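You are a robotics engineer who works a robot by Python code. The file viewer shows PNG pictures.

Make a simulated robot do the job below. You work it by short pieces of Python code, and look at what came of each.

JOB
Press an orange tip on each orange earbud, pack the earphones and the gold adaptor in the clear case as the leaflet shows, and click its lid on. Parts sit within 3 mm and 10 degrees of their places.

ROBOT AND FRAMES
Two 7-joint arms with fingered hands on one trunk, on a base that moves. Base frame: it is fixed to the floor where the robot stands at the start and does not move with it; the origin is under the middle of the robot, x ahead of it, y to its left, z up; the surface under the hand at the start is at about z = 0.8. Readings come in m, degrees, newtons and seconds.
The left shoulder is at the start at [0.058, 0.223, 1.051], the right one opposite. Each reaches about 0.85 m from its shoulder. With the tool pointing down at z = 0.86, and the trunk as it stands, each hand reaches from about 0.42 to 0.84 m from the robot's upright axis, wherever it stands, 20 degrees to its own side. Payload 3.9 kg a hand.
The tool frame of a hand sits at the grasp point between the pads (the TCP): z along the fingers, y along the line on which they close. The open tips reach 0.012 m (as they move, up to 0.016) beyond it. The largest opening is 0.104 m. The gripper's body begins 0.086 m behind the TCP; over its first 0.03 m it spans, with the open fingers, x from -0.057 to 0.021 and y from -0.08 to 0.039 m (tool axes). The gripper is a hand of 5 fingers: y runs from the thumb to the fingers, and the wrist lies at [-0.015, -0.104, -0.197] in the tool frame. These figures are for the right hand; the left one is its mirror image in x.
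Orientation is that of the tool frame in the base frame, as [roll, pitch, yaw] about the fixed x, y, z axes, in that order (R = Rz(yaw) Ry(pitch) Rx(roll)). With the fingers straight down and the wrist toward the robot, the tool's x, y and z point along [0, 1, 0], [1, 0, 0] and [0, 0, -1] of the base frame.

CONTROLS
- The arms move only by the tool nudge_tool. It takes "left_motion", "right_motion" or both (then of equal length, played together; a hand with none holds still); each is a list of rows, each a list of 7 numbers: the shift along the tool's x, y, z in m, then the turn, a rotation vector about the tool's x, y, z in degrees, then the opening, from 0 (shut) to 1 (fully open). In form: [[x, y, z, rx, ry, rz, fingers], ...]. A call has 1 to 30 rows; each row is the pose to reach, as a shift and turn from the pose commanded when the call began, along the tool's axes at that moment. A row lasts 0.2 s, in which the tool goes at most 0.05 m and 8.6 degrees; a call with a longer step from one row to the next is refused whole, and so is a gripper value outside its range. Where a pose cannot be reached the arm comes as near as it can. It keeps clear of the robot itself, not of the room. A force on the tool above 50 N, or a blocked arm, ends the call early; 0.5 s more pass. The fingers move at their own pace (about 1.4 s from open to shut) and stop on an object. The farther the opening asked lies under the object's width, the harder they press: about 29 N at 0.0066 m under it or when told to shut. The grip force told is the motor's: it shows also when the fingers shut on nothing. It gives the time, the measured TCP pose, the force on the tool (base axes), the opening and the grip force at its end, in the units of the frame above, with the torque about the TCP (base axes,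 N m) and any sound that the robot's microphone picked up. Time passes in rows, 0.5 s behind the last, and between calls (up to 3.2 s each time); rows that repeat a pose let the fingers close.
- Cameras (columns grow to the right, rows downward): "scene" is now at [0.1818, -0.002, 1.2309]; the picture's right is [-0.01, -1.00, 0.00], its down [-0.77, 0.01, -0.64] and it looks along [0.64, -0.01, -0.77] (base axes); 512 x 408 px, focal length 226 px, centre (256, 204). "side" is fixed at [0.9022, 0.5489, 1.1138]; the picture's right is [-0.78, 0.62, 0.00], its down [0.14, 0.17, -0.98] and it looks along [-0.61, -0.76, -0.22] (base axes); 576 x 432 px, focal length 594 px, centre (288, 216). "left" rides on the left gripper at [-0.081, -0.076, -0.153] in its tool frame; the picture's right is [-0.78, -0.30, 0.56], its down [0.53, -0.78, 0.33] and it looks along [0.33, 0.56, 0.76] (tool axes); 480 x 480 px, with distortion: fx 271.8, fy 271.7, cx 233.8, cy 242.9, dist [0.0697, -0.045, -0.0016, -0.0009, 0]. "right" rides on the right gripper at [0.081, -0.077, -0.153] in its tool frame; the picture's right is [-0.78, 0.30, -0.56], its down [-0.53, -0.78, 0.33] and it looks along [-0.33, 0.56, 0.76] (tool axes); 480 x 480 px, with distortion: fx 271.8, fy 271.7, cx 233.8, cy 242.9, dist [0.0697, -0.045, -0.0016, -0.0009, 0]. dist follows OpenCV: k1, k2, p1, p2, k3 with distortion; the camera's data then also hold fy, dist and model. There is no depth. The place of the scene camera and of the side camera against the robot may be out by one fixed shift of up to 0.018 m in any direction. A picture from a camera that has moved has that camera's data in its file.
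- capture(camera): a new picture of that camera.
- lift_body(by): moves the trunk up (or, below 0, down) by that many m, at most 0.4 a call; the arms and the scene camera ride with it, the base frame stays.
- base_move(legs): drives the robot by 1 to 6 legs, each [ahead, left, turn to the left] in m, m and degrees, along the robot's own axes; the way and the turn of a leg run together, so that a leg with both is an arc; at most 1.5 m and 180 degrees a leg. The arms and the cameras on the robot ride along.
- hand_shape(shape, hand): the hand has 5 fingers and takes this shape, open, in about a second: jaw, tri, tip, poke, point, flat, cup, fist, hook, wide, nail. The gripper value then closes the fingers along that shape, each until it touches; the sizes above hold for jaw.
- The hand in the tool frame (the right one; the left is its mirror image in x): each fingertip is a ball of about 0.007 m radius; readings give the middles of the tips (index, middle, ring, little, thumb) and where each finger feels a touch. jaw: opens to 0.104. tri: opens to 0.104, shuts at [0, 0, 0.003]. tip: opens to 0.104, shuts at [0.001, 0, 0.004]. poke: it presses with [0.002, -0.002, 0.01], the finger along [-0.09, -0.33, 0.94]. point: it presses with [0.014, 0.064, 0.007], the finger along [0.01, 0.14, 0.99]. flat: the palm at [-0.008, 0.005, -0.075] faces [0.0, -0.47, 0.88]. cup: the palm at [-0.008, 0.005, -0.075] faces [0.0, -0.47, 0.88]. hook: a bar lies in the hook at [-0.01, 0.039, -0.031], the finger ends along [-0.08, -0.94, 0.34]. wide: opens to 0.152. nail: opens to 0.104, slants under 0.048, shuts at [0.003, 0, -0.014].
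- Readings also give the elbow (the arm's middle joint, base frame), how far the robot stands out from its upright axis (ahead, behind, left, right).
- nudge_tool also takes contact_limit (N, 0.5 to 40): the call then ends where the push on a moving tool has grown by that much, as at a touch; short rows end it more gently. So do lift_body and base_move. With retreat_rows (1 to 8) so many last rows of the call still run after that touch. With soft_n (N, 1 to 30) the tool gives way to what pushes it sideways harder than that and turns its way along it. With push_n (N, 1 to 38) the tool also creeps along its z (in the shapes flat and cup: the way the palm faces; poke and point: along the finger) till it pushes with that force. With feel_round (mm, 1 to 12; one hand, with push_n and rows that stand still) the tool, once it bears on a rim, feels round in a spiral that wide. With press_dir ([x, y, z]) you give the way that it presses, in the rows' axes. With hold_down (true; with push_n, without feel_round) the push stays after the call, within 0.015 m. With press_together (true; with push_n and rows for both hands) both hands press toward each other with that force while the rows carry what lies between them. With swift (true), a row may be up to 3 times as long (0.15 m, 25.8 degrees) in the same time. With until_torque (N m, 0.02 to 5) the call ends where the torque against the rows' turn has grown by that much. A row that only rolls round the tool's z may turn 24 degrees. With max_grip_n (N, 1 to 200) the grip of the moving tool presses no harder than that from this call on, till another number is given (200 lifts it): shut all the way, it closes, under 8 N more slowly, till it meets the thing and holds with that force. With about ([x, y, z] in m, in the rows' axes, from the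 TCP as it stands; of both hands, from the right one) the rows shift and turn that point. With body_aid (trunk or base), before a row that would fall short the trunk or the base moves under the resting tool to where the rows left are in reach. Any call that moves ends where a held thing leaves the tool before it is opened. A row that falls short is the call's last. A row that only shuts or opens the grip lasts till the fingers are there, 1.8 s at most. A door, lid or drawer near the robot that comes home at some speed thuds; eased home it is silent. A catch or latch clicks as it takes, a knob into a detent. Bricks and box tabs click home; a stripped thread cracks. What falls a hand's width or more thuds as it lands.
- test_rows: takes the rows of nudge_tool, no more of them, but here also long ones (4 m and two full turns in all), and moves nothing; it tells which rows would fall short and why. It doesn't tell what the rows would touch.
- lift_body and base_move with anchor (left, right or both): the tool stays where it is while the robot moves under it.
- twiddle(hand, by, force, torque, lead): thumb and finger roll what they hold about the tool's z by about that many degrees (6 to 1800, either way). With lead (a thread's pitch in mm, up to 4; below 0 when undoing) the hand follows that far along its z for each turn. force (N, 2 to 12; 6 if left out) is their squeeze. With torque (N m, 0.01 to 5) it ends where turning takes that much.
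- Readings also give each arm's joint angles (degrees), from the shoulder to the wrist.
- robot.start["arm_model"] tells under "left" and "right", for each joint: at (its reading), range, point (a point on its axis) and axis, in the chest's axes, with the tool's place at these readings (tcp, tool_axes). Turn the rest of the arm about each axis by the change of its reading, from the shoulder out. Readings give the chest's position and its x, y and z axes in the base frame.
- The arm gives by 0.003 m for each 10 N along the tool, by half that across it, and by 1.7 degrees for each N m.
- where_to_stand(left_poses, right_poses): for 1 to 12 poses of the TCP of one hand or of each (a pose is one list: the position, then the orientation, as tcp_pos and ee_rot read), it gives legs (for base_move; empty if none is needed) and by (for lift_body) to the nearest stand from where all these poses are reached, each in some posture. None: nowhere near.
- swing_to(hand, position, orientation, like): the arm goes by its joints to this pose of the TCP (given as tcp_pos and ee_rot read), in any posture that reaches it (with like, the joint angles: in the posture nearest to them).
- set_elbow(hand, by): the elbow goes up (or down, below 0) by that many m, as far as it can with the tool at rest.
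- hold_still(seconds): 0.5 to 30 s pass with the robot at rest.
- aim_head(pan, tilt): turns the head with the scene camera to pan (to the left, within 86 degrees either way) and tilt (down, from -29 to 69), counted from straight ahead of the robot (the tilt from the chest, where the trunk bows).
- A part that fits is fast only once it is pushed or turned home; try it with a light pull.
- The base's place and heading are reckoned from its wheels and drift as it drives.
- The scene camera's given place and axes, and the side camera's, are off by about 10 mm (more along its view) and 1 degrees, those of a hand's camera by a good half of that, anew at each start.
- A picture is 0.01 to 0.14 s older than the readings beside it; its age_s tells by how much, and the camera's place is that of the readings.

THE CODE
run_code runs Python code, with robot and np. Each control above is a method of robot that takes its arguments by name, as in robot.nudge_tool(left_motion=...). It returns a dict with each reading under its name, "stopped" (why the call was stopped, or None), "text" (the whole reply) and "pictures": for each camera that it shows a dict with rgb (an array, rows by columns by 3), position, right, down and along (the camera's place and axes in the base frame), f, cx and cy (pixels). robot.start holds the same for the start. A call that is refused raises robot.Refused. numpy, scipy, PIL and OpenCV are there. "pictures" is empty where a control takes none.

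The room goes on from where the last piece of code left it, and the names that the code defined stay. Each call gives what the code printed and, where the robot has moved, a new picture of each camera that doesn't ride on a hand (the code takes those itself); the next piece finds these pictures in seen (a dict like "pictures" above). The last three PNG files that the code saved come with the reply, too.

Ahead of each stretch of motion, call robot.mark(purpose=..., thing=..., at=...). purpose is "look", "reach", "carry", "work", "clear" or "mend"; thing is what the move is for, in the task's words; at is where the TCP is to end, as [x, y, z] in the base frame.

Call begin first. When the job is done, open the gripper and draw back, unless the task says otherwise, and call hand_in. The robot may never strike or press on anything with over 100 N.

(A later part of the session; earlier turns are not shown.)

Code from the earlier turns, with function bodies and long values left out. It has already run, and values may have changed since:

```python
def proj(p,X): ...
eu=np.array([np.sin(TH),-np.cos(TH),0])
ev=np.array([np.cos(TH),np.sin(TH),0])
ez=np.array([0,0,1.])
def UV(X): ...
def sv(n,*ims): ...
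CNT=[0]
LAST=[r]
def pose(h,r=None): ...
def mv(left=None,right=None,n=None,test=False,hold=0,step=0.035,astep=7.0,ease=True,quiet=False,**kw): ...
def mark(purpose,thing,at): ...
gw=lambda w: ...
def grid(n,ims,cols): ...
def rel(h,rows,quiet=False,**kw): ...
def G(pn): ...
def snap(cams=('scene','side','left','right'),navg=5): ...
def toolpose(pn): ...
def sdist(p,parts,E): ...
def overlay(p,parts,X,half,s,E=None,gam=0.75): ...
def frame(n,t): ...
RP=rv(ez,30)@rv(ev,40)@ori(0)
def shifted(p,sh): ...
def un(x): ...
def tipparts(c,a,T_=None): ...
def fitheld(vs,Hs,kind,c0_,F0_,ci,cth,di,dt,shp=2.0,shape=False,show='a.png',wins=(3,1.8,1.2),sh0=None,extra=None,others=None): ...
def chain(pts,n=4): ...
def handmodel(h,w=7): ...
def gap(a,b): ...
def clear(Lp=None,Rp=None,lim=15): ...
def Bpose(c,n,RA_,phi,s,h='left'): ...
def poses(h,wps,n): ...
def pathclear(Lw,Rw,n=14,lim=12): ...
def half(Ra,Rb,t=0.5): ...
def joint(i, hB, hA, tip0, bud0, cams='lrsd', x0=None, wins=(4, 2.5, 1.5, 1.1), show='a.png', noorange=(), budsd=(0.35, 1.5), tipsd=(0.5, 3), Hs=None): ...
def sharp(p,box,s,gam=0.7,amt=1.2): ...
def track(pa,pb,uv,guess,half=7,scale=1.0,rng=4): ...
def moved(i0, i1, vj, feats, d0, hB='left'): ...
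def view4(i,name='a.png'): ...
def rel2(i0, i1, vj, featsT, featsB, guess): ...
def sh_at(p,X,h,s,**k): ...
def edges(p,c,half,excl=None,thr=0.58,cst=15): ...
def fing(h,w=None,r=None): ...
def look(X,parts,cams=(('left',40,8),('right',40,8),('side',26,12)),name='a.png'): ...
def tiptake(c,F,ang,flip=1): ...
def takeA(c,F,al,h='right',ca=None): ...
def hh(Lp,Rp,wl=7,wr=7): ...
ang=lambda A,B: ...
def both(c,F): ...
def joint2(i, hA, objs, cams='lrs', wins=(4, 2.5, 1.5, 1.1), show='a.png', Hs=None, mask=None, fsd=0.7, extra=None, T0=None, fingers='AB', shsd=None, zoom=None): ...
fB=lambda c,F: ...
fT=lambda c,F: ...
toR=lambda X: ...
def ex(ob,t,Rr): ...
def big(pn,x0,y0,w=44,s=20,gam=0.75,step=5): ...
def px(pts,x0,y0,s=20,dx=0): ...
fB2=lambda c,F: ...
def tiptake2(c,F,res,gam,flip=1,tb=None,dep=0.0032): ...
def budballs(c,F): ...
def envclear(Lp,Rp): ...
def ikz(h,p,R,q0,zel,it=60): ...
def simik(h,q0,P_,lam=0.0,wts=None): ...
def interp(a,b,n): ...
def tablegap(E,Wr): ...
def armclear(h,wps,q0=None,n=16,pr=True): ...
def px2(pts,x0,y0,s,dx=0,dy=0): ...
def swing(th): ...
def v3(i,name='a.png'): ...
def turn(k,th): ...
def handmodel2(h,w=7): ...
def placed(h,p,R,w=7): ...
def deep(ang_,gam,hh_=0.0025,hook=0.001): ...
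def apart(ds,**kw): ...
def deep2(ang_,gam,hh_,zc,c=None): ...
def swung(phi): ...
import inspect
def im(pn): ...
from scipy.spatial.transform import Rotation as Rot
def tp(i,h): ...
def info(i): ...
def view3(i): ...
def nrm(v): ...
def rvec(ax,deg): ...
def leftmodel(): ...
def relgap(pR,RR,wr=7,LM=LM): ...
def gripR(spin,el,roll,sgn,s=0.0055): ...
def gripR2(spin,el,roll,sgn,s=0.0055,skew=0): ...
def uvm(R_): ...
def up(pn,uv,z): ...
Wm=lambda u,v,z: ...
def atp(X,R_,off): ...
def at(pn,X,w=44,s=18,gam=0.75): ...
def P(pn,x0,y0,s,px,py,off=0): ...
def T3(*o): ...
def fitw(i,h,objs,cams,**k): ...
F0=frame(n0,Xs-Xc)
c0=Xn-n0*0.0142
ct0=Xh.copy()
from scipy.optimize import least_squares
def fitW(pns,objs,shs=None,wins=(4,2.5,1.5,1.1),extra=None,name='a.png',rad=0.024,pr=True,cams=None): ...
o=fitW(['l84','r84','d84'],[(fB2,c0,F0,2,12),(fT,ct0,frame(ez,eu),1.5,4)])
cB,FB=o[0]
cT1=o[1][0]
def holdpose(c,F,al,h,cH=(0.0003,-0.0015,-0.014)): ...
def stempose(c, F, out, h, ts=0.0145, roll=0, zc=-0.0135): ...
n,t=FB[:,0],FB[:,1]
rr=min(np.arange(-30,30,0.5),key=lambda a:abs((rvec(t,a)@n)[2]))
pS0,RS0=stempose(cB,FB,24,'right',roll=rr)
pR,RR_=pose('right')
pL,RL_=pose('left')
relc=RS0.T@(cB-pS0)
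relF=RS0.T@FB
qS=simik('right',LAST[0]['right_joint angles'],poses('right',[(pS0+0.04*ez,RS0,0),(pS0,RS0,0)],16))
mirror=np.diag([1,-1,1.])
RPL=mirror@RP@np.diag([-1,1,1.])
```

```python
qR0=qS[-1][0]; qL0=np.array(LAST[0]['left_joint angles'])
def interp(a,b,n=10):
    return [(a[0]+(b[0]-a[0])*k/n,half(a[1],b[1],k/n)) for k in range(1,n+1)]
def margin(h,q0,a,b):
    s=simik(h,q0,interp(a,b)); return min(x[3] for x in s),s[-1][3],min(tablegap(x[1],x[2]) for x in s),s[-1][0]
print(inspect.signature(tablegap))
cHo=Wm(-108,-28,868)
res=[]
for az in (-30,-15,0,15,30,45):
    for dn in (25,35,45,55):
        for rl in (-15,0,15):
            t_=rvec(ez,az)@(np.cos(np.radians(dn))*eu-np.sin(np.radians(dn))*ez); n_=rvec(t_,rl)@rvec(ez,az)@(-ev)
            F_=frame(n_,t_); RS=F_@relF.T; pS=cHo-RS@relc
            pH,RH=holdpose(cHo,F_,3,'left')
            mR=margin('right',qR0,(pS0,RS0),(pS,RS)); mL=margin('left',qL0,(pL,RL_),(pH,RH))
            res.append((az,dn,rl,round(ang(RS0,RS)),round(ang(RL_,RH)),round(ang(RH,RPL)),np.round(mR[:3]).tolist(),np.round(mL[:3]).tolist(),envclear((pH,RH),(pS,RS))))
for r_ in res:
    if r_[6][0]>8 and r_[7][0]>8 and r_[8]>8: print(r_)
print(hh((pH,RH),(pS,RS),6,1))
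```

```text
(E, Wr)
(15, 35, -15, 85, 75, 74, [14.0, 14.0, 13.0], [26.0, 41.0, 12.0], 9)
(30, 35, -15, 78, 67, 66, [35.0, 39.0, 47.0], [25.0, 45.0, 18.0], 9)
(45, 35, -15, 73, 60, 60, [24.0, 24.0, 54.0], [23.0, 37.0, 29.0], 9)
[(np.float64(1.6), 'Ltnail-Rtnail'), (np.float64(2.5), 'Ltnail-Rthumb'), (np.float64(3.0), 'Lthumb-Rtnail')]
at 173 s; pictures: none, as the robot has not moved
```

```python
def scan(cHo,q0R,aR,q0L,aL_,relc,relF,azs=(-15,0,15,30,45,60),dns=(25,35,45,55),rls=(-30,-15,0,15),lim=(8,8,5,30)):
    for az in azs:
        for dn in dns:
            for rl in rls:
                t_=rvec(ez,az)@(np.cos(np.radians(dn))*eu-np.sin(np.radians(dn))*ez); n_=rvec(t_,rl)@rvec(ez,az)@(-ev)
                F_=frame(n_,t_); RS=F_@relF.T; pS=cHo-RS@relc
                pH,RH=holdpose(cHo,F_,3,'left')
                e=envclear((pH,RH),(pS,RS))
                if e<lim[2]: continue
                mR=margin('right',q0R,aR,(pS,RS)); mL=margin('left',q0L,aL_,(pH,RH))
                if mR[0]>lim[0] and mL[0]>lim[1] and min(mR[2],mL[2])>lim[3]:
                    print(az,dn,rl,'turnR',round(ang(aR[1],RS)),'turnL',round(ang(aL_[1],RH)),round(ang(RH,RPL)),np.round(mR[:3]).tolist(),np.round(mL[:3]).tolist(),e)
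scan(Wm(-100,-15,875),qR0,(pS0,RS0),qL0,(pL,RL_),relc,relF)
```

```text
15 45 -30 turnR 93 turnL 58 58 [35.0, 40.0, 38.0] [27.0, 51.0, 47.0] 7
30 35 -30 turnR 79 turnL 57 52 [34.0, 43.0, 68.0] [26.0, 43.0, 33.0] 16
30 45 -30 turnR 87 turnL 49 49 [32.0, 32.0, 43.0] [26.0, 40.0, 63.0] 7
30 45 -15 turnR 86 turnL 60 63 [35.0, 43.0, 39.0] [26.0, 47.0, 51.0] 13
45 35 -30 turnR 74 turnL 53 48 [18.0, 18.0, 72.0] [23.0, 32.0, 42.0] 16
45 35 -15 turnR 73 turnL 60 60 [21.0, 21.0, 58.0] [24.0, 38.0, 35.0] 16
45 45 -30 turnR 83 turnL 44 43 [11.0, 11.0, 49.0] [24.0, 30.0, 71.0] 7
45 45 -15 turnR 82 turnL 52 56 [13.0, 13.0, 32.0] [25.0, 35.0, 66.0] 13
at 173 s; pictures: none, as the robot has not moved
```

```python
def budF(az,dn,rl):
    t_=rvec(ez,az)@(np.cos(np.radians(dn))*eu-np.sin(np.radians(dn))*ez); n_=rvec(t_,rl)@rvec(ez,az)@(-ev); return frame(n_,t_)
cHo=Wm(-100,-15,875); FHo=budF(30,38,-25)
pH,RH=holdpose(cHo,FHo,3,'left')
print(uvm(RH),gw(0.012))
pW=pH-0.075*RH[:,2]-0.05*eu-0.012*ez
print('wait',UV(pW))
Lw=[(pL+0.02*ez-0.04*eu,half(RL_,RH,0.3),0.17),(pW,RH,0.17),(pW,RH,0.17)]
pA=pS0-0.024*RS0[:,2]
Rw=[(Wm(-10,-42,872),half(RR_,RS0,0.35),0.18),(Wm(-80,-40,858),half(RR_,RS0,0.85),0.14),(pA,RS0,0.13)]
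armclear('left',Lw); armclear('right',Rw)
def sweep(Lw,Rw,n=15,wl=10,wr=10):
    PL=poses('left',Lw,n) if Lw else [pose('left')]*n; PR=poses('right',Rw,n) if Rw else [pose('right')]*n
    a=[hh(x[:2],y[:2],wl,wr)[0] for x,y in zip(PL,PR)]; e=[envclear(x[:2],y[:2]) for x,y in zip(PL,PR)]
    print('hands',[int(k[0]) for k in a],min(a)[1]); print('env',e)
sweep(Lw,Rw,wl=17,wr=14)
print(hh((pW,RH),(pS0,RS0),17,14))
```

```text
[[-0.68  0.65 -0.33]
 [ 0.24  0.62  0.75]
 [ 0.7   0.43 -0.58]] 0.11538461538461539
wait [-0.192 -0.04   0.899]
left forearm-table min 93 (row 15) end 93 | margin min 25 end 45 | elbow z end 0.833 [ 39.  39. -21.  98. 114. -47. -40.]
right forearm-table min 131 (row 0) end 161 | margin min 10 end 32 | elbow z end 1.024 [  94.   19.  -88.  103. -127.   69. -140.]
hands [67, 75, 84, 95, 107, 112, 116, 105, 92, 79, 67, 57, 44, 32, 23] Linail-Rindex
env [23, 30, 39, np.float64(45.220282533709245), np.float64(44.074695714099164), np.float64(49.83767548071649), 60, 60, 60, 59, 57, 56, 48, 39, 32]
[(np.float64(29.6), 'Linail-Rpalm'), (np.float64(31.1), 'Lindex-Rpalm'), (np.float64(32.7), 'Linail-Rindex')]
at 173 s; pictures: none, as the robot has not moved
```

```python
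mark('reach','orange earbud',pS0)
r=mv(Lw,Rw,n=15,max_grip_n=8)
snap(); i=CNT[0]
o=fitW(['l%d'%i,'r%d'%i,'s%d'%i],[(fB2,cB,FB,1.5,6),(fT,cT1,frame(ez,eu),1.5,2)],shs=[1,0.2,1.5])
sv('b.png',big('r%d'%i,150,215,140,6.5,gam=0.7),at('d%d'%i,cB+0.015*ez,80,11))
```

```text
stopped: None | clock 177.2 | {"left joints allow a turn about the tool's z of": [150.0, -20.0], "right joints allow a turn about the tool's z of": [140.0, -20.0], 'stops so far': 1}
left uvz [-193.265  -39.355  899.9  ] rot [127.9, 19.4, 25.5] F [0.1, -0.4, 0.0] T [-0.01, 0.0, -0.02] w 0.0181 gf 0.0 idx [-0.0034, 0.0162, -0.0133] th [-0.0032, -0.0168, -0.0147] q [39.0, 38.9, -20.6, 98.3, 114.4, -46.6, -39.9]
right uvz [-119.267  -41.112  835.2  ] rot [179.9, 10.8, 135.2] F [-0.5, -0.1, -0.3] T [-0.01, -0.02, -0.01] w 0.0135 gf 0.0 idx [0.0025, 0.0138, -0.0136] th [0.0034, -0.0146, -0.0144] q [94.4, 19.0, -87.6, 103.2, -126.5, 69.3, -139.4]
snap 85
  fit [-120.8  -52.4  816.4] [[0.82, -0.54, 0.21], [0.33, 0.74, 0.59]]
  fit [-107.7  -63.4  809.4] [[0.0, 0.01, 1.0], [1.0, -0.0, -0.0]]
  shifts [ 0.6 -0.7 -0.  -0.   0.8 -0.4]
at 177 s; pictures: scene, side, a.png, b.png
```

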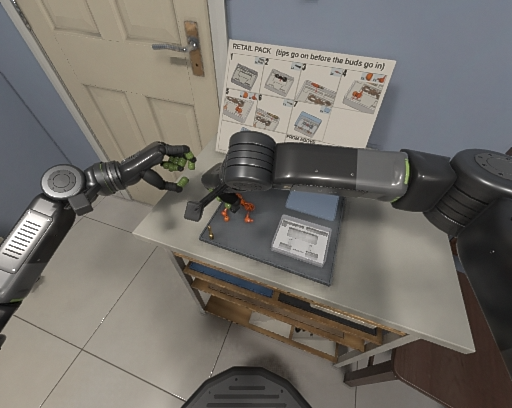

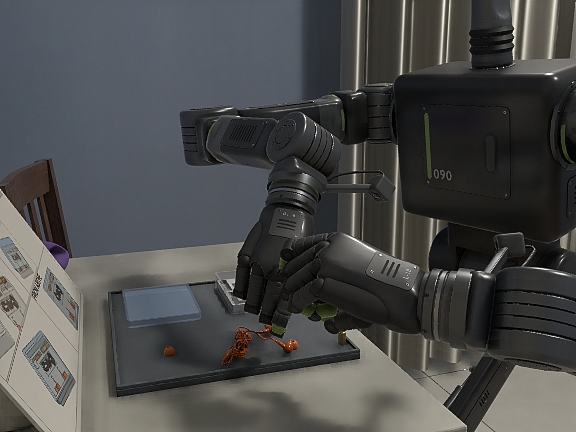

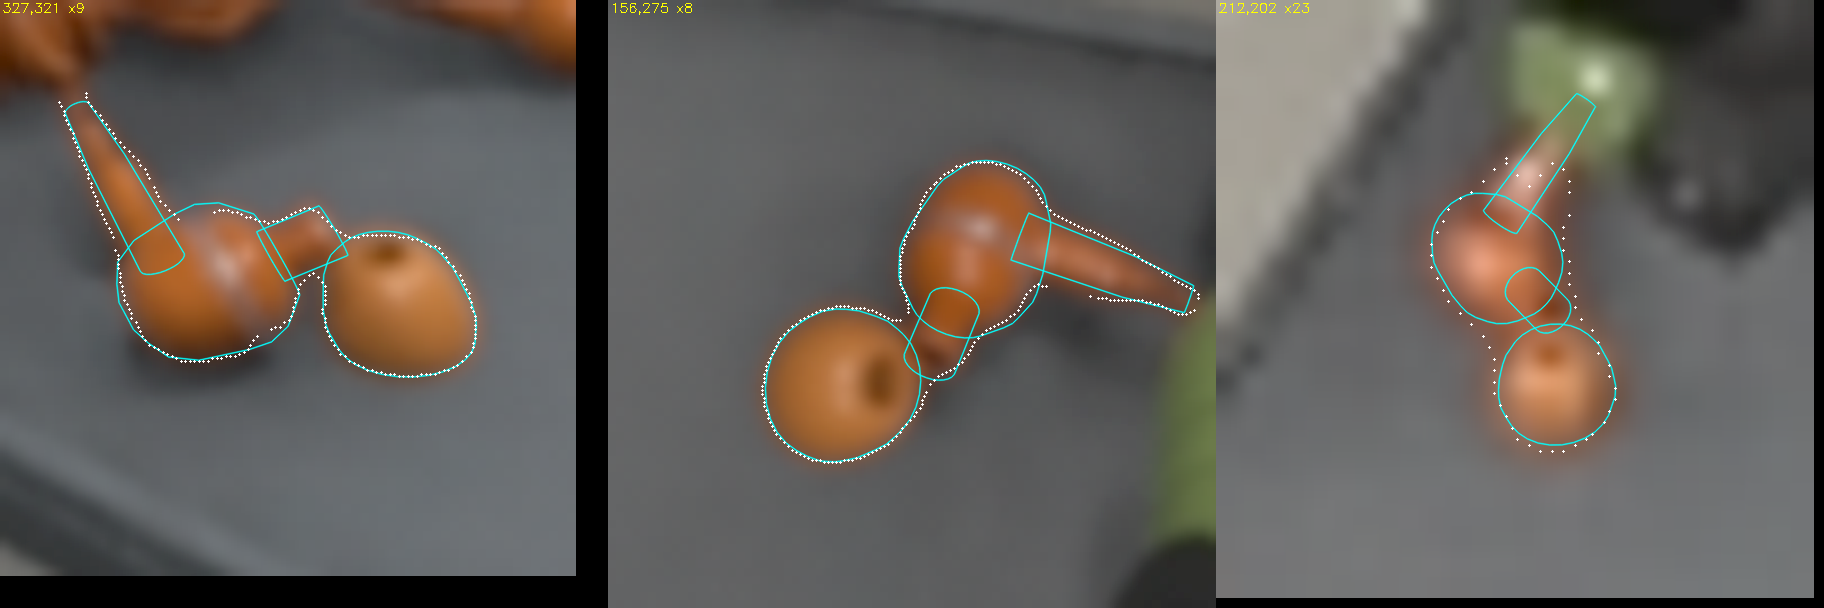

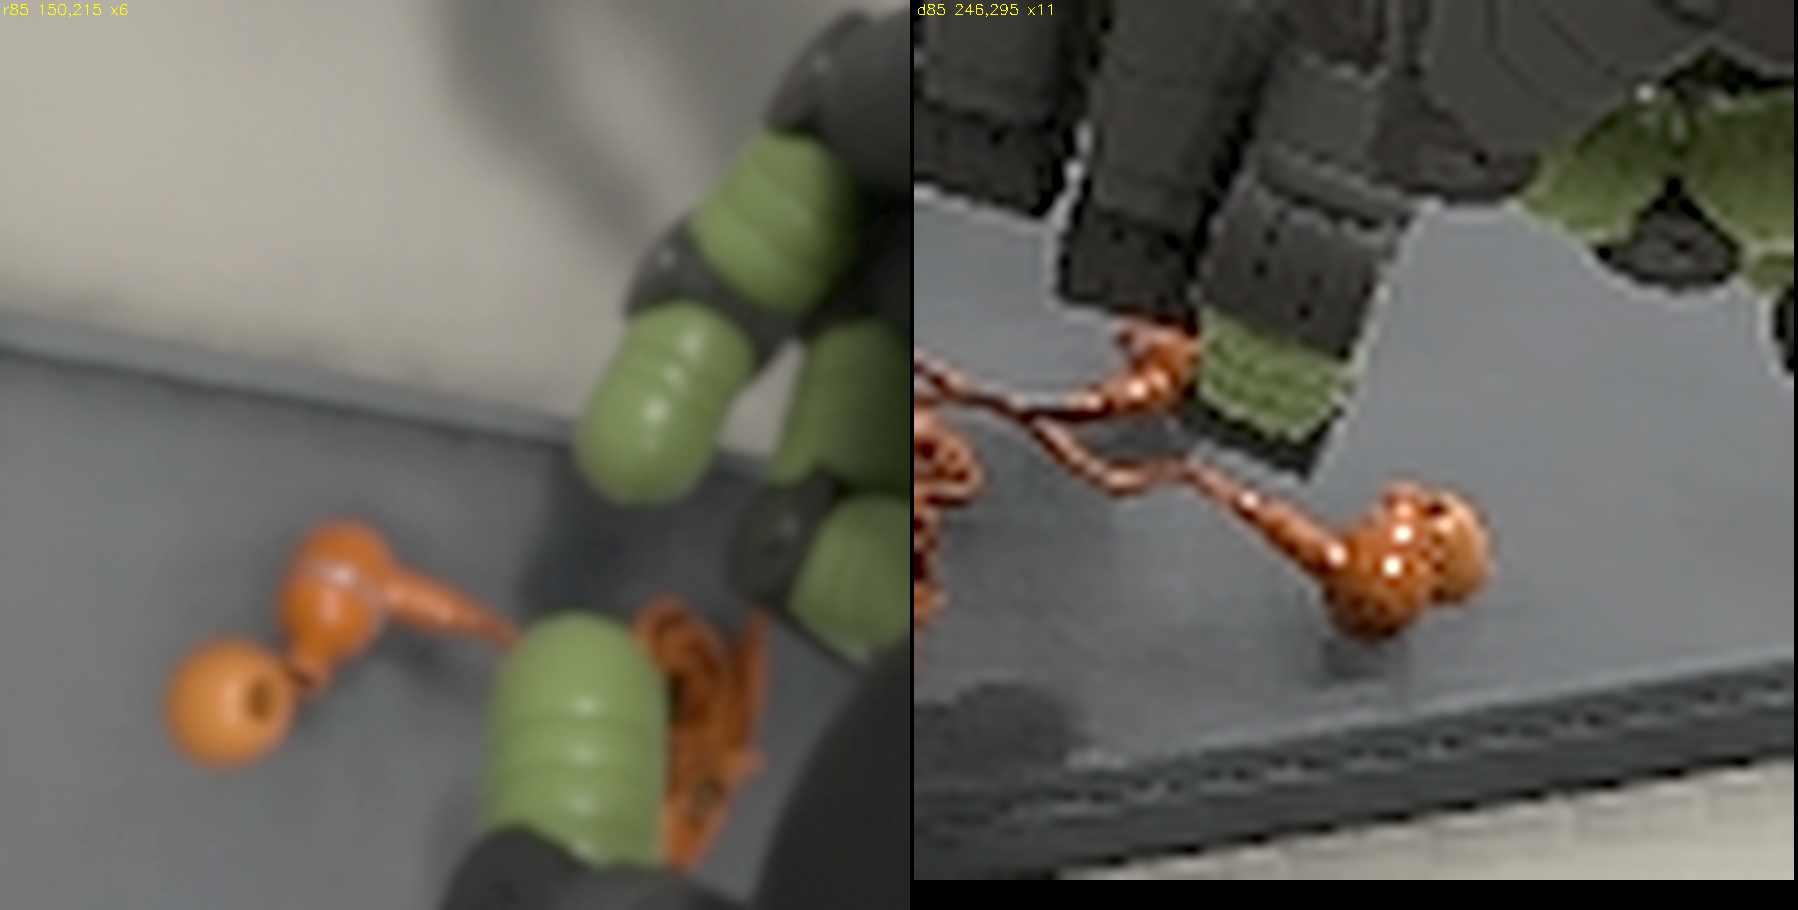

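```python
cB,FB=o[0]; cT1n=o[1][0]
pc,Rc=toolpose('r85')
Xs=cB+0.0138*FB[:,1]
d=Rc.T@(Xs-pc)-np.array([0.003,-0.0012,-0.0137]); print(d*1000)
g=0.115
rows=[list(d*k)+[0,0,0,g] for k in (0.3,0.6,0.85,1,1)]+[list(d)+[0,0,0,0]]*3
r=rel('right',rows,max_grip_n=7)
snap(); i=CNT[0]
sv('a.png',big('r%d'%i,175,245,90,10,gam=0.7),at('l%d'%i,Xs,90,10))
```

```text
[-1.393 -1.158 24.334]
stopped: None | clock 179.9 | {'left_mean force': [0.1, 0.04, -0.07], 'right_mean force': [-0.02, 0.13, -0.03], 'right_touch': [[0.0034, -0.0003, -0.014], None, None, None, [0.0029, -0.0045, -0.0148]], "right joints allow a turn about the tool's z of": [130.0, -20.0], 'stops so far': 1}
right uvz [-114.488  -37.916  810.7  ] rot [179.9, 10.8, 135.2] F [0.7, -1.0, -0.8] T [-0.03, 0.01, 0.03] w 0.0 gf 7.2 idx [0.0041, 0.0041, -0.0144] th [0.0019, -0.0101, -0.0147] q [92.1, 19.8, -89.3, 102.9, -129.3, 67.1, -139.2]
snap 86
at 180 s; pictures: scene, side, a.png
```

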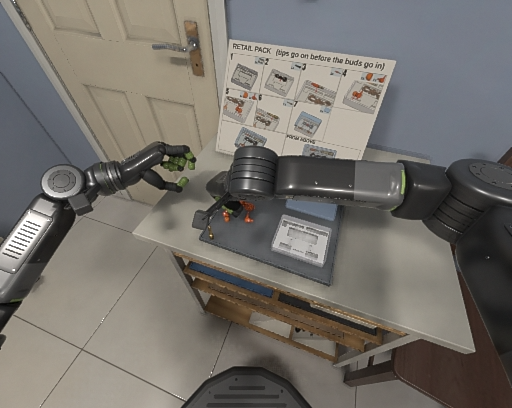

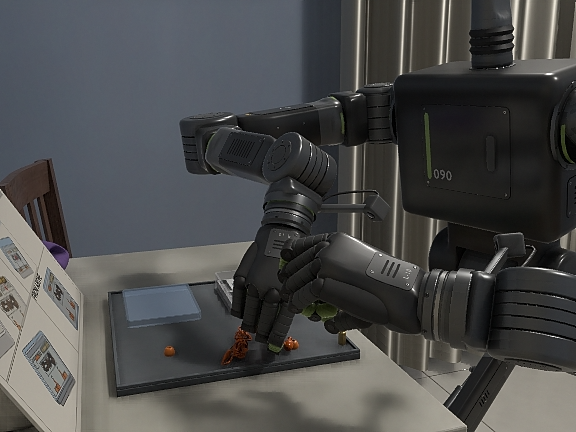

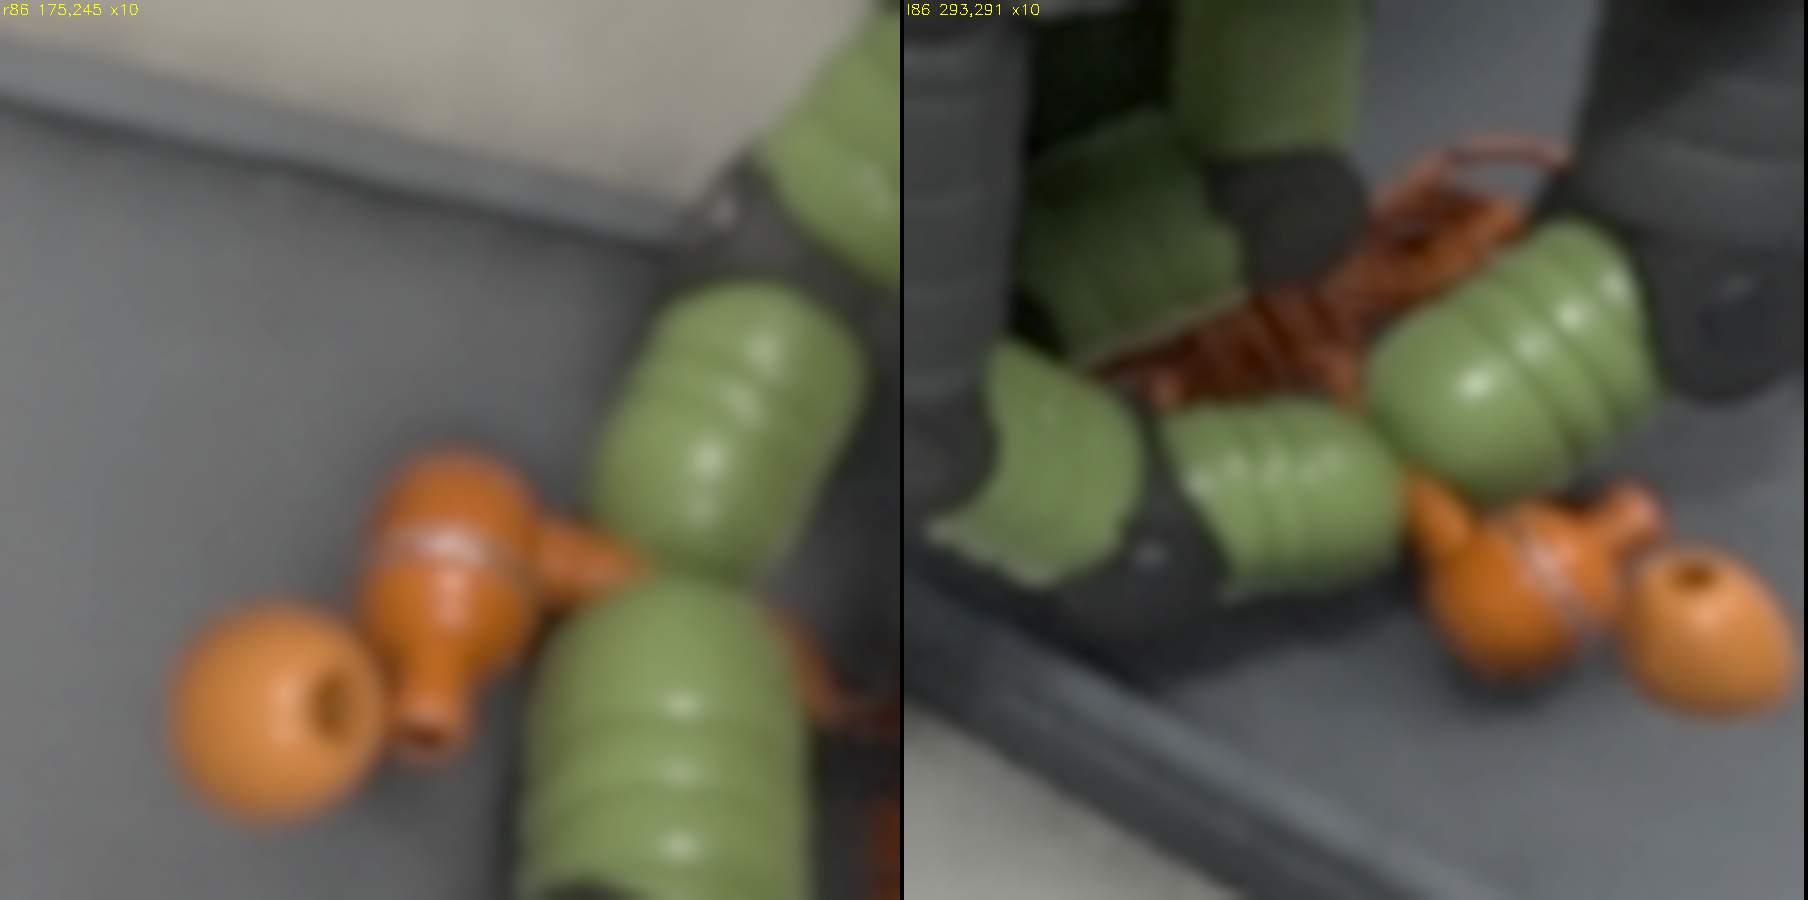

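```python
Fg=rvec(ez,18)@FB
cg=Xs-0.0138*Fg[:,1]
o=fitW(['l86','r86'],[(fB2,cg,Fg,3,14),(fT,cT1n,frame(ez,eu),1.5,2)],shs=[1,0.2],rad=0.02)
pc,Rc=toolpose('r86')
relc=Rc.T@(o[0][0]-pc); relF=Rc.T@o[0][1]
print(relc*1000,relF.T)
```

```text
fit [-117.2  -54.4  816.9] [[0.83, -0.44, 0.35], [0.15, 0.77, 0.61]]
  fit [-107.1  -64.6  809.7] [[0.01, -0.0, 1.0], [1.0, 0.0, -0.01]]
  shifts [ 0.3 -0.4 -0.  -0. ]
[15.14  -5.036 -9.912] [[-0.004 -0.934 -0.356]
 [-0.871  0.178 -0.457]
 [ 0.491  0.309 -0.815]]
at 180 s; pictures: a.png
```

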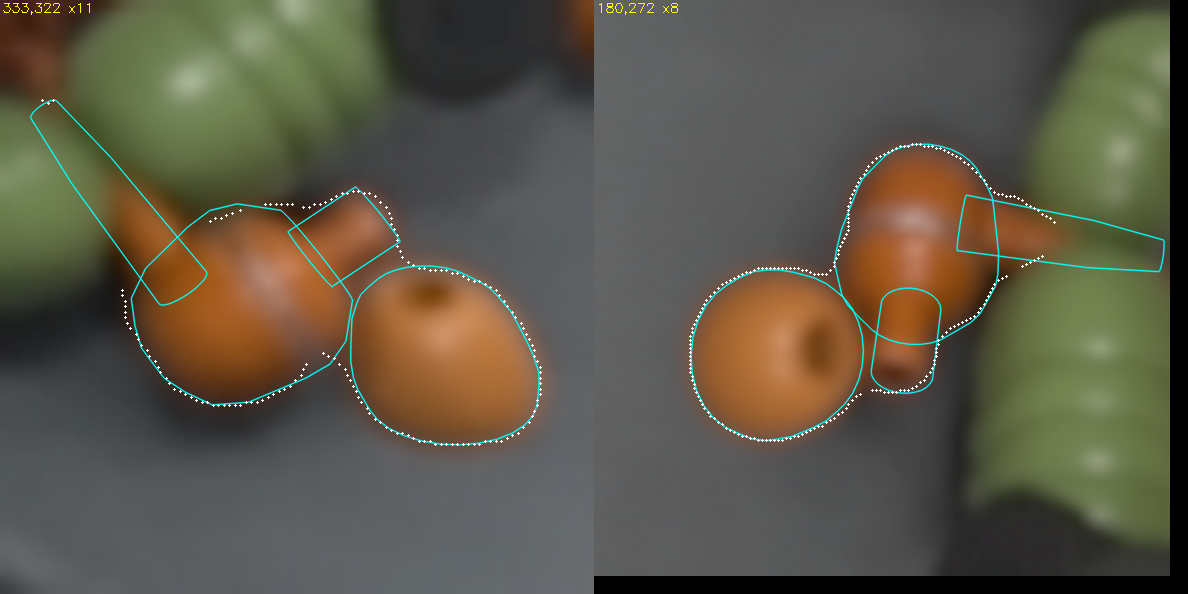

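```python
RS=FHo@relF.T; pS=cHo-RS@relc
for al in (-20,-10,0,10,20,30):
    pH,RH_=holdpose(cHo,FHo,al,'left'); print(al,[(float(a),k) for a,k in hh((pH,RH_),(pS,RS),6,1)],float(hh((pH,RH_),(pS,RS),16,1)[0][0]),envclear((pH,RH_),(pS,RS)))
pR,RR_=pose('right'); pL,RL_=pose('left')
print(uvm(RS),ang(RR_,RS))
Rw=[(pR+0.015*ez,RR_,0),(pR+0.045*ez+0.008*ev+0.008*eu,half(RR_,RS,0.35),0),(pS,RS,0),(pS,RS,0)]
armclear('right',Rw)
```

```text
-20 [(-0.7, 'Linail-Rthumb'), (0.8, 'Ltnail-Rtnail'), (0.9, 'Lindex-Rthumb')] 3.0 11
-10 [(-0.5, 'Ltnail-Rtnail'), (0.2, 'Ltnail-Rthumb'), (0.9, 'Linail-Rthumb')] 2.8 11
0 [(-1.2, 'Ltnail-Rtnail'), (-1.1, 'Ltnail-Rthumb'), (-0.6, 'Lthumb-Rtnail')] 1.4 11
10 [(-2.5, 'Ltnail-Rthumb'), (-2.0, 'Lthumb-Rtnail'), (-0.9, 'Lthumb-Rthumb')] -0.5 5
20 [(-3.7, 'Ltnail-Rthumb'), (-3.5, 'Lthumb-Rtnail'), (-2.5, 'Lthumb-Rthumb')] -2.3 -37
30 [(-5.1, 'Lthumb-Rtnail'), (-5.1, 'Ltnail-Rthumb'), (-4.2, 'Lthumb-Rthumb')] -4.3 -78
[[-0.46 -0.02  0.89]
 [-0.43  0.88 -0.2 ]
 [-0.78 -0.47 -0.42]] 88.14960238505459
right forearm-table min 47 (row 15) end 47 | margin min 32 end 40 | elbow z end 0.909 [  66.   38.  -64.  103. -111.   36. -100.]
at 180 s; pictures: none, as the robot has not moved
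```

```python
def scan(cHo,relc,relF,al,azs=(0,15,30,45),dns=(15,25,35,45),rls=(-45,-30,-15,0),lim=(12,12,8,40)):
    q0R=np.array(LAST[0]['right_joint angles']); q0L=np.array(LAST[0]['left_joint angles']); aR=pose('right'); aL_=pose('left')
    for az in azs:
        for dn in dns:
            for rl in rls:
                F_=budF(az,dn,rl); RS=F_@relF.T; pS=cHo-RS@relc
                pH,RH=holdpose(cHo,F_,al,'left')
                e=envclear((pH,RH),(pS,RS))
                if e<lim[2]: continue
                mR=margin('right',q0R,aR,(pS,RS)); mL=margin('left',q0L,aL_,(pH,RH))
                if mR[0]>lim[0] and mL[0]>lim[1] and min(mR[2],mL[2])>lim[3]:
                    print(az,dn,rl,'turnR',round(ang(aR[1],RS)),'turnL',round(ang(aL_[1],RH)),round(ang(RH,RPL)),np.round(mR[:3]).tolist(),np.round(mL[:3]).tolist(),round(e),'zR',RS[2,2].round(2),'zL',RH[2,2].round(2))
scan(Wm(-100,-15,875),relc,relF,-12)
```

```text
30 25 -45 turnR 81 turnL 22 39 [35.0, 54.0, 94.0] [43.0, 43.0, 47.0] 18 zR -0.56 zL -0.55
30 35 -30 turnR 86 turnL 13 48 [35.0, 43.0, 61.0] [44.0, 45.0, 67.0] 13 zR -0.46 zL -0.71
45 25 -45 turnR 74 turnL 28 34 [32.0, 38.0, 104.0] [33.0, 33.0, 54.0] 18 zR -0.56 zL -0.55
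45 25 -30 turnR 71 turnL 14 45 [34.0, 43.0, 88.0] [36.0, 36.0, 47.0] 24 zR -0.61 zL -0.58
45 25 -15 turnR 71 turnL 8 58 [34.0, 43.0, 71.0] [39.0, 39.0, 42.0] 29 zR -0.6 zL -0.6
45 35 -30 turnR 79 turnL 18 40 [33.0, 36.0, 67.0] [34.0, 34.0, 75.0] 13 zR -0.46 zL -0.71
45 35 -15 turnR 80 turnL 13 54 [34.0, 46.0, 53.0] [37.0, 37.0, 71.0] 18 zR -0.46 zL -0.73
at 180 s; pictures: none, as the robot has not moved
```

```python
FHo=budF(42,27,-30); RS=FHo@relF.T; pS=cHo-RS@relc
pH,RH=holdpose(cHo,FHo,-12,'left')
Rw=[(pR+0.015*ez,RR_,0),(pR+0.045*ez+0.008*ev+0.008*eu,half(RR_,RS,0.35),0),(pS,RS,0),(pS,RS,0)]
pW2=pH-0.027*RH[:,2]
Lw=[(pL,RL_,0.17),(pL-0.003*eu,half(RL_,RH,0.5),0.17),(pW2-0.02*RH[:,2],RH,0.17),(pW2,RH,0.17)]
armclear('right',Rw); armclear('left',Lw); sweep(Lw,Rw,n=20,wl=17,wr=1)
```

```text
right forearm-table min 81 (row 15) end 81 | margin min 32 end 47 | elbow z end 0.944 [  75.   34.  -67.   93.  -91.   51. -124.]
left forearm-table min 70 (row 15) end 70 | margin min 33 end 34 | elbow z end 0.839 [ 43.  38. -38. 109.  80. -27.   0.]
hands [30, 31, 33, 36, 41, 44, 42, 40, 40, 39, 40, 41, 42, 44, 44, 41, 37, 33, 29, 26] Ltnail-Rthumb
env [21, 26, 30, 35, 40, 45, 49, 54, 53, 53, 52, 52, 48, 44, 39, 35, 31, 27, 24, 21]
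at 180 s; pictures: none, as the robot has not moved
```

```python
mark('carry','orange earbud',pS)
r=mv(Lw,Rw,n=16)
snap(); i=CNT[0]
pc,Rc=toolpose('r%d'%i)
res=joint2(i,'right',[[fB2,relc,relF,2,12]],cams='lr')
sv('b.png',big('l%d'%i,150,200,140,6.5,gam=0.7),big('r%d'%i,130,215,140,6.5,gam=0.7))
```

```text
stopped: None | clock 184.1 | {'right_touch': [[0.0043, -0.0003, -0.0144], None, None, None, [0.0028, -0.0049, -0.0151]], "left joints allow a turn about the tool's z of": [0.0, 0.0], "right joints allow a turn about the tool's z of": [120.0, -30.0], 'stops so far': 1}
left uvz [-106.763  -19.603  883.8  ] rot [132.0, 26.3, 35.5] F [0.0, -0.8, 0.8] T [0.0, -0.02, 0.01] w 0.0181 gf 0.0 idx [-0.0034, 0.0162, -0.0133] th [-0.0032, -0.0168, -0.0147] q [42.8, 38.4, -37.7, 109.4, 81.2, -26.7, -0.9]
right uvz [-99.907 -13.699 856.9  ] rot [-156.4, -50.7, 88.8] F [0.0, -0.7, -0.6] T [0.02, 0.0, 0.0] w 0.0 gf 7.4 idx [0.0041, 0.0041, -0.0144] th [0.0019, -0.0101, -0.0147] q [75.3, 33.7, -66.9, 92.9, -91.1, 50.5, -124.4]
snap 87
dt [ 1.83 -0.43  0.69] A fingers [[4.2, 4.8, -14.6], [2.1, -9.3, -15.7]] B fingers [[-3.1, 16.1, -13.0], [-3.5, -16.3, -15.6]] shifts [-0.   0.1 -0.1  0.3]
  in right [14.8 -3.5 -6.4] [ 0.03  -0.908 -0.418] [-0.89  0.16 -0.42] | in left [ 5.1 -5.2 10.3] [-0.997  0.074  0.   ] [0.01 0.16 0.99]
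at 184 s; pictures: scene, side, a.png, b.png
```

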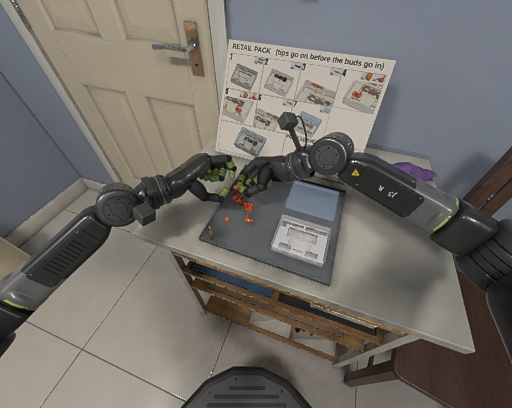

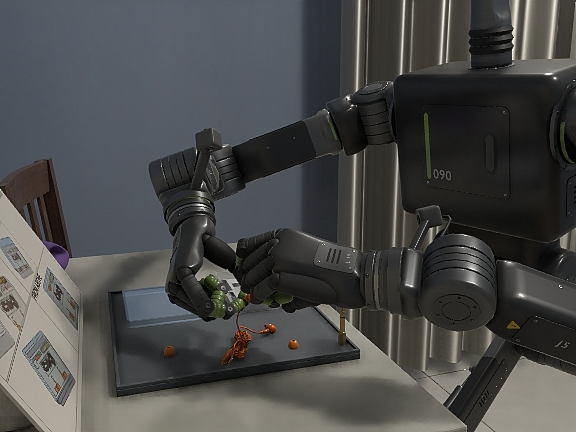

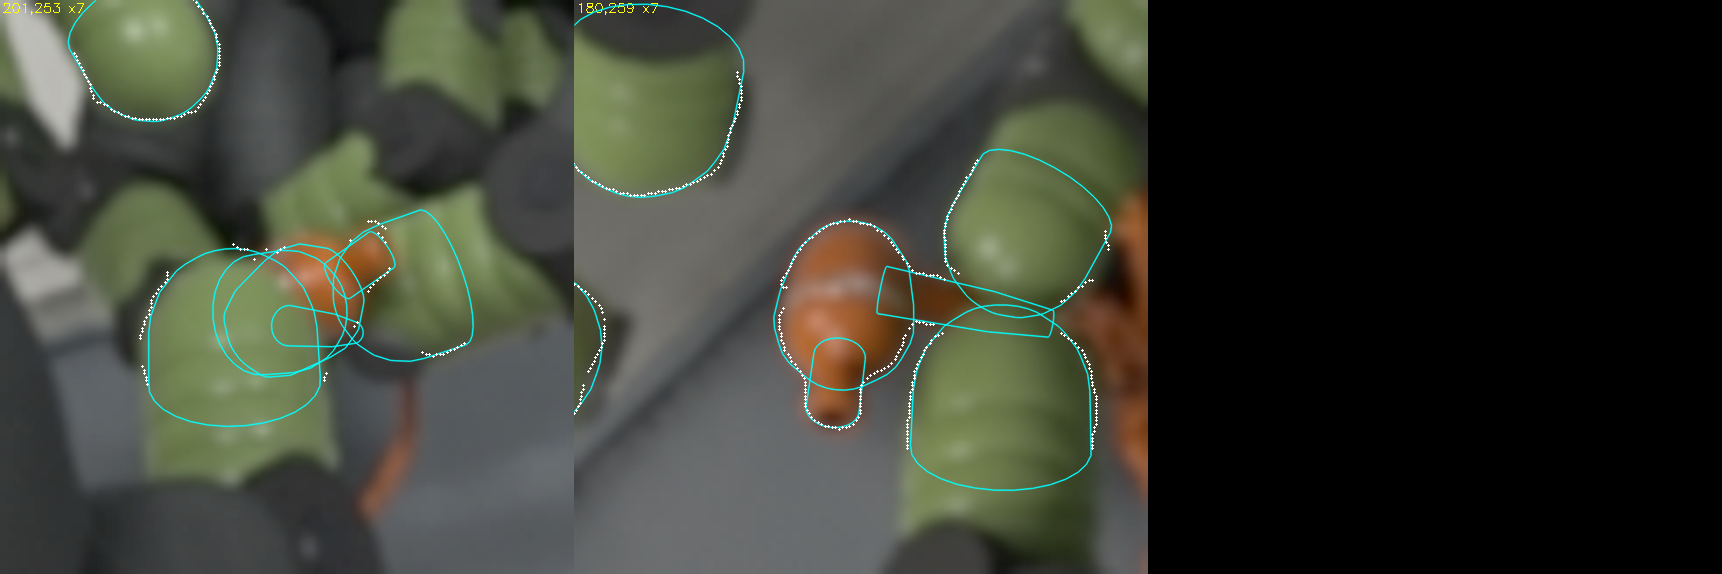

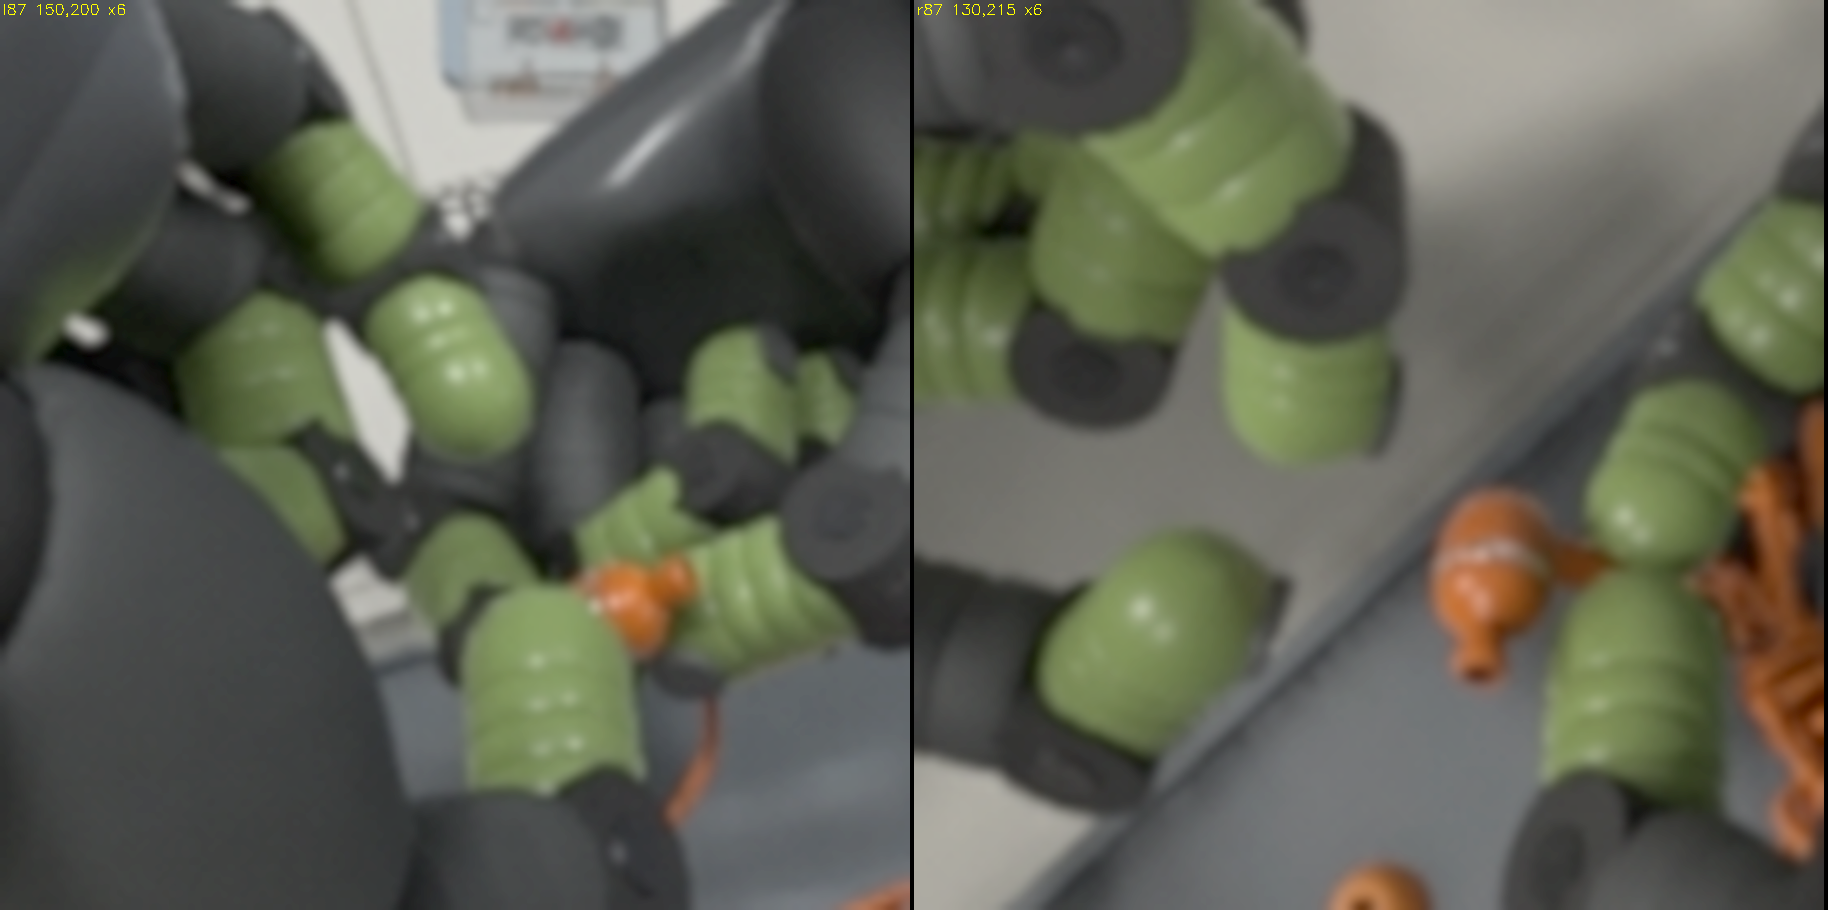

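```python
pL,RL_=pose('left'); pR,RR_=pose('right')
print('left err',RL_.T@(pL-pW2)*1000,ang(RL_,RH),' right err',RR_.T@(pR-pS)*1000,ang(RR_,RS))
pl,Rl=toolpose('l87'); pr_,Rr=toolpose('r87')
print('toolpose-read L',Rl.T@(pl-pL)*1000,ang(Rl,RL_),' R',Rr.T@(pr_-pR)*1000,ang(Rr,RR_))
print('kin bud in L',Rl.T@(pr_+Rr@relc-pl)*1000)
print('R axes in L',(Rl.T@Rr).T)
def pinchc(o,p=np.array([0.0035,-0.0026,-0.0147])):
    c,F=o[0][-2:] if not callable(o[0][0]) else o[0][1:3]
    d=p-c; d=d-(d@F[:,1])*F[:,1]; return d*1000/0.5
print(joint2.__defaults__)
res=joint2(87,'right',[[fB2,relc,relF,2,12]],cams='lrd')
print(res['t']*1000)
```

```text
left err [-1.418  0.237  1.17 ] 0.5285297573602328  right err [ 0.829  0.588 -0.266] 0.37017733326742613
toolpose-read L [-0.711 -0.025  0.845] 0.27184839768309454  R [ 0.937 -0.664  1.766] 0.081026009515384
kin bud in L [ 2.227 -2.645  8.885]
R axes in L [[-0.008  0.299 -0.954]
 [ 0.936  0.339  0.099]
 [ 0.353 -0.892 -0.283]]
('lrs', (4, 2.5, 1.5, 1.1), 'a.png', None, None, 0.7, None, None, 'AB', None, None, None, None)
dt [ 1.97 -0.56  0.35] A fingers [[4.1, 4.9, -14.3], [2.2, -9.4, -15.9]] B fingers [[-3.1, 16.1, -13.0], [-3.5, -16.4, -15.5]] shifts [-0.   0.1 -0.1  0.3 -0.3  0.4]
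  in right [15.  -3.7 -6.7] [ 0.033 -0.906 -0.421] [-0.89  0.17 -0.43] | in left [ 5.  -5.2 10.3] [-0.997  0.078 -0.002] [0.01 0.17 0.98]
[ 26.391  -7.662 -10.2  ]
at 184 s; pictures: a.png
```

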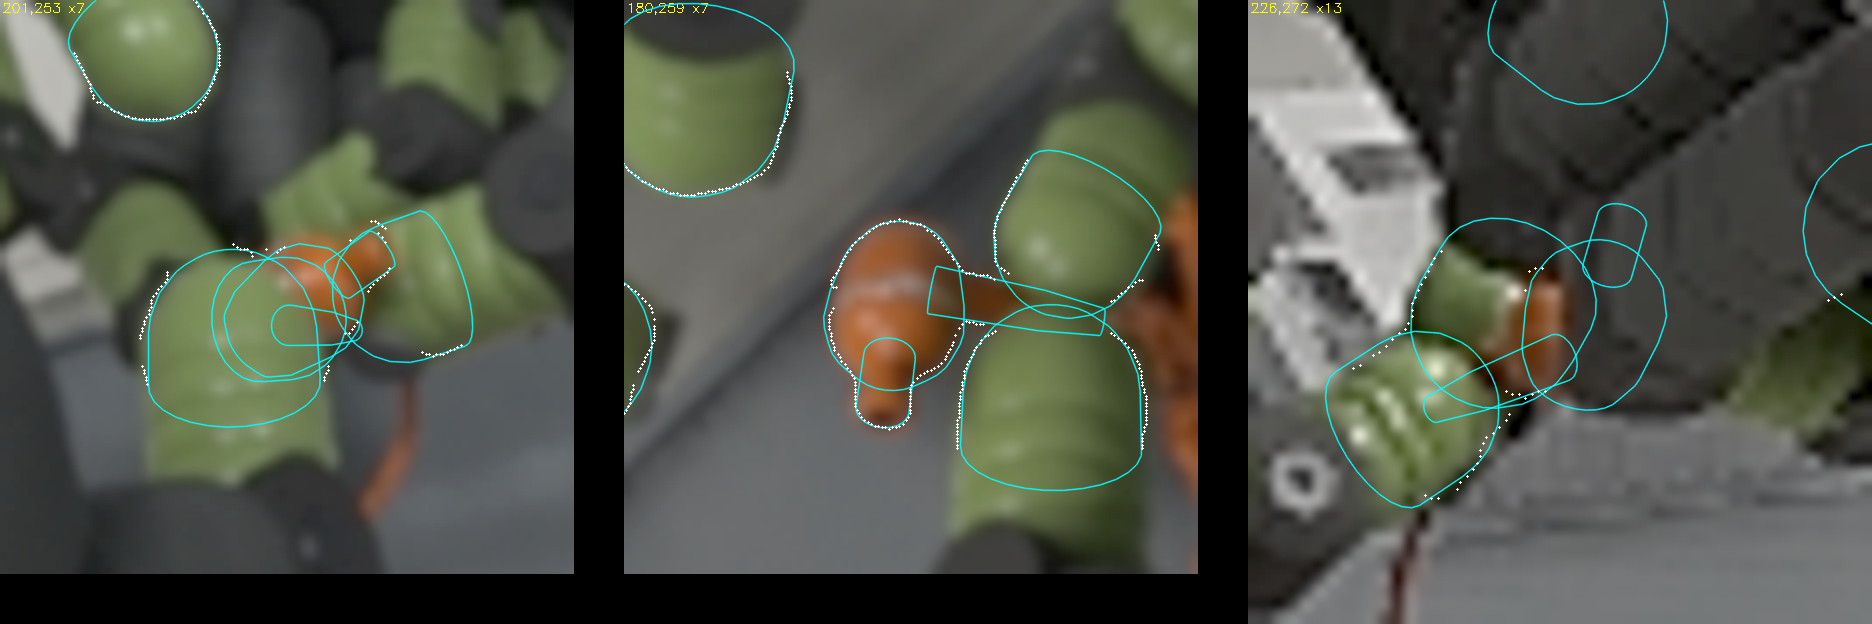

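```python
def inB(res,k=0):
    o=[x for x in res['ob'][k] if not callable(x)]
    return res['R'].T@(o[0]-res['t']),res['R'].T@o[1]
cl,Fl=inB(res); print(cl*1000,Fl.T)
def delta(p,R_,g): return list(p)+list(np.degrees(Rot.from_matrix(R_).as_rotvec()))+[g]
pT,RT=holdpose(cl,Fl,-10,'left'); print(pT*1000,np.degrees(Rot.from_matrix(RT).as_rotvec()))
pm_=pT-0.008*RT[:,2]
rows=[delta(pm_*np.array([1,1,0.3])*0.8,half(np.eye(3),RT,0.6),0.16),delta(pm_*np.array([1,1,0.7]),RT,0.15),delta(pm_,RT,0.15),delta(pm_,RT,0.15)]
print(robot.test_rows(left_motion=[[float(x) for x in r_] for r_ in rows+[delta(pT,RT,0.15)]])['text'][:500])
mark('reach','orange earbud',pL+RL_@pT)
r=rel('left',rows)
snap(); i=CNT[0]
o=[x for x in res['ob'][0] if not callable(x)]
res=joint2(i,'right',[[fB2,o[0],o[1],2,8]],cams='lr')
sv('b.png',big('l%d'%i,175,235,100,9,gam=0.7),big('r%d'%i,155,240,100,9,gam=0.7))
```

```text
[ 5.047 -5.178 10.319] [[-0.997  0.078 -0.002]
 [ 0.012  0.174  0.985]
 [ 0.077  0.982 -0.175]]
[ 5.441 -3.689 24.318] [-0.067 -0.098 -4.492]
every row is in reach
left fingertips at the last pose, as now bent (base frame): [[0.545, 0.018, 0.884], [0.533, 0.057, 0.886], [0.539, 0.073, 0.881], [0.545, 0.086, 0.878], [0.521, 0.03, 0.864]]
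stopped: None | clock 185.2 | {'right_touch': [[0.0035, 0.0005, -0.0149], None, None, None, [0.0032, -0.0035, -0.015]], "left joints allow a turn about the tool's z of": [0.0, -160.0], 'stops so far': 1}
left uvz [-100.71   -11.009  869.4  ] rot [133.9, 29.8, 39.2] F [1.0, -0.6, 0.1] T [0.0, -0.01, -0.02] w 0.0152 gf 0.2 idx [-0.0025, 0.0147, -0.0124] th [-0.003, -0.0157, -0.0149] q [41.6, 36.2, -37.9, 109.1, 71.9, -27.0, 8.9]
snap 88
dt [ 1.31 -0.08  1.18] A fingers [[4.1, 4.6, -14.6], [1.9, -9.4, -15.3]] B fingers [[-2.7, 14.2, -12.4], [-3.5, -15.1, -15.2]] shifts [-0.1  0.1 -0.1  0.2]
  in right [15.6 -4.7 -7.5] [ 0.03  -0.881 -0.471] [-0.88  0.2  -0.44] | in left [-2.  -0.8 -5.3] [-0.999  0.049  0.017] [0.03 0.2  0.98]
at 185 s; pictures: scene, side, a.png, b.png
```

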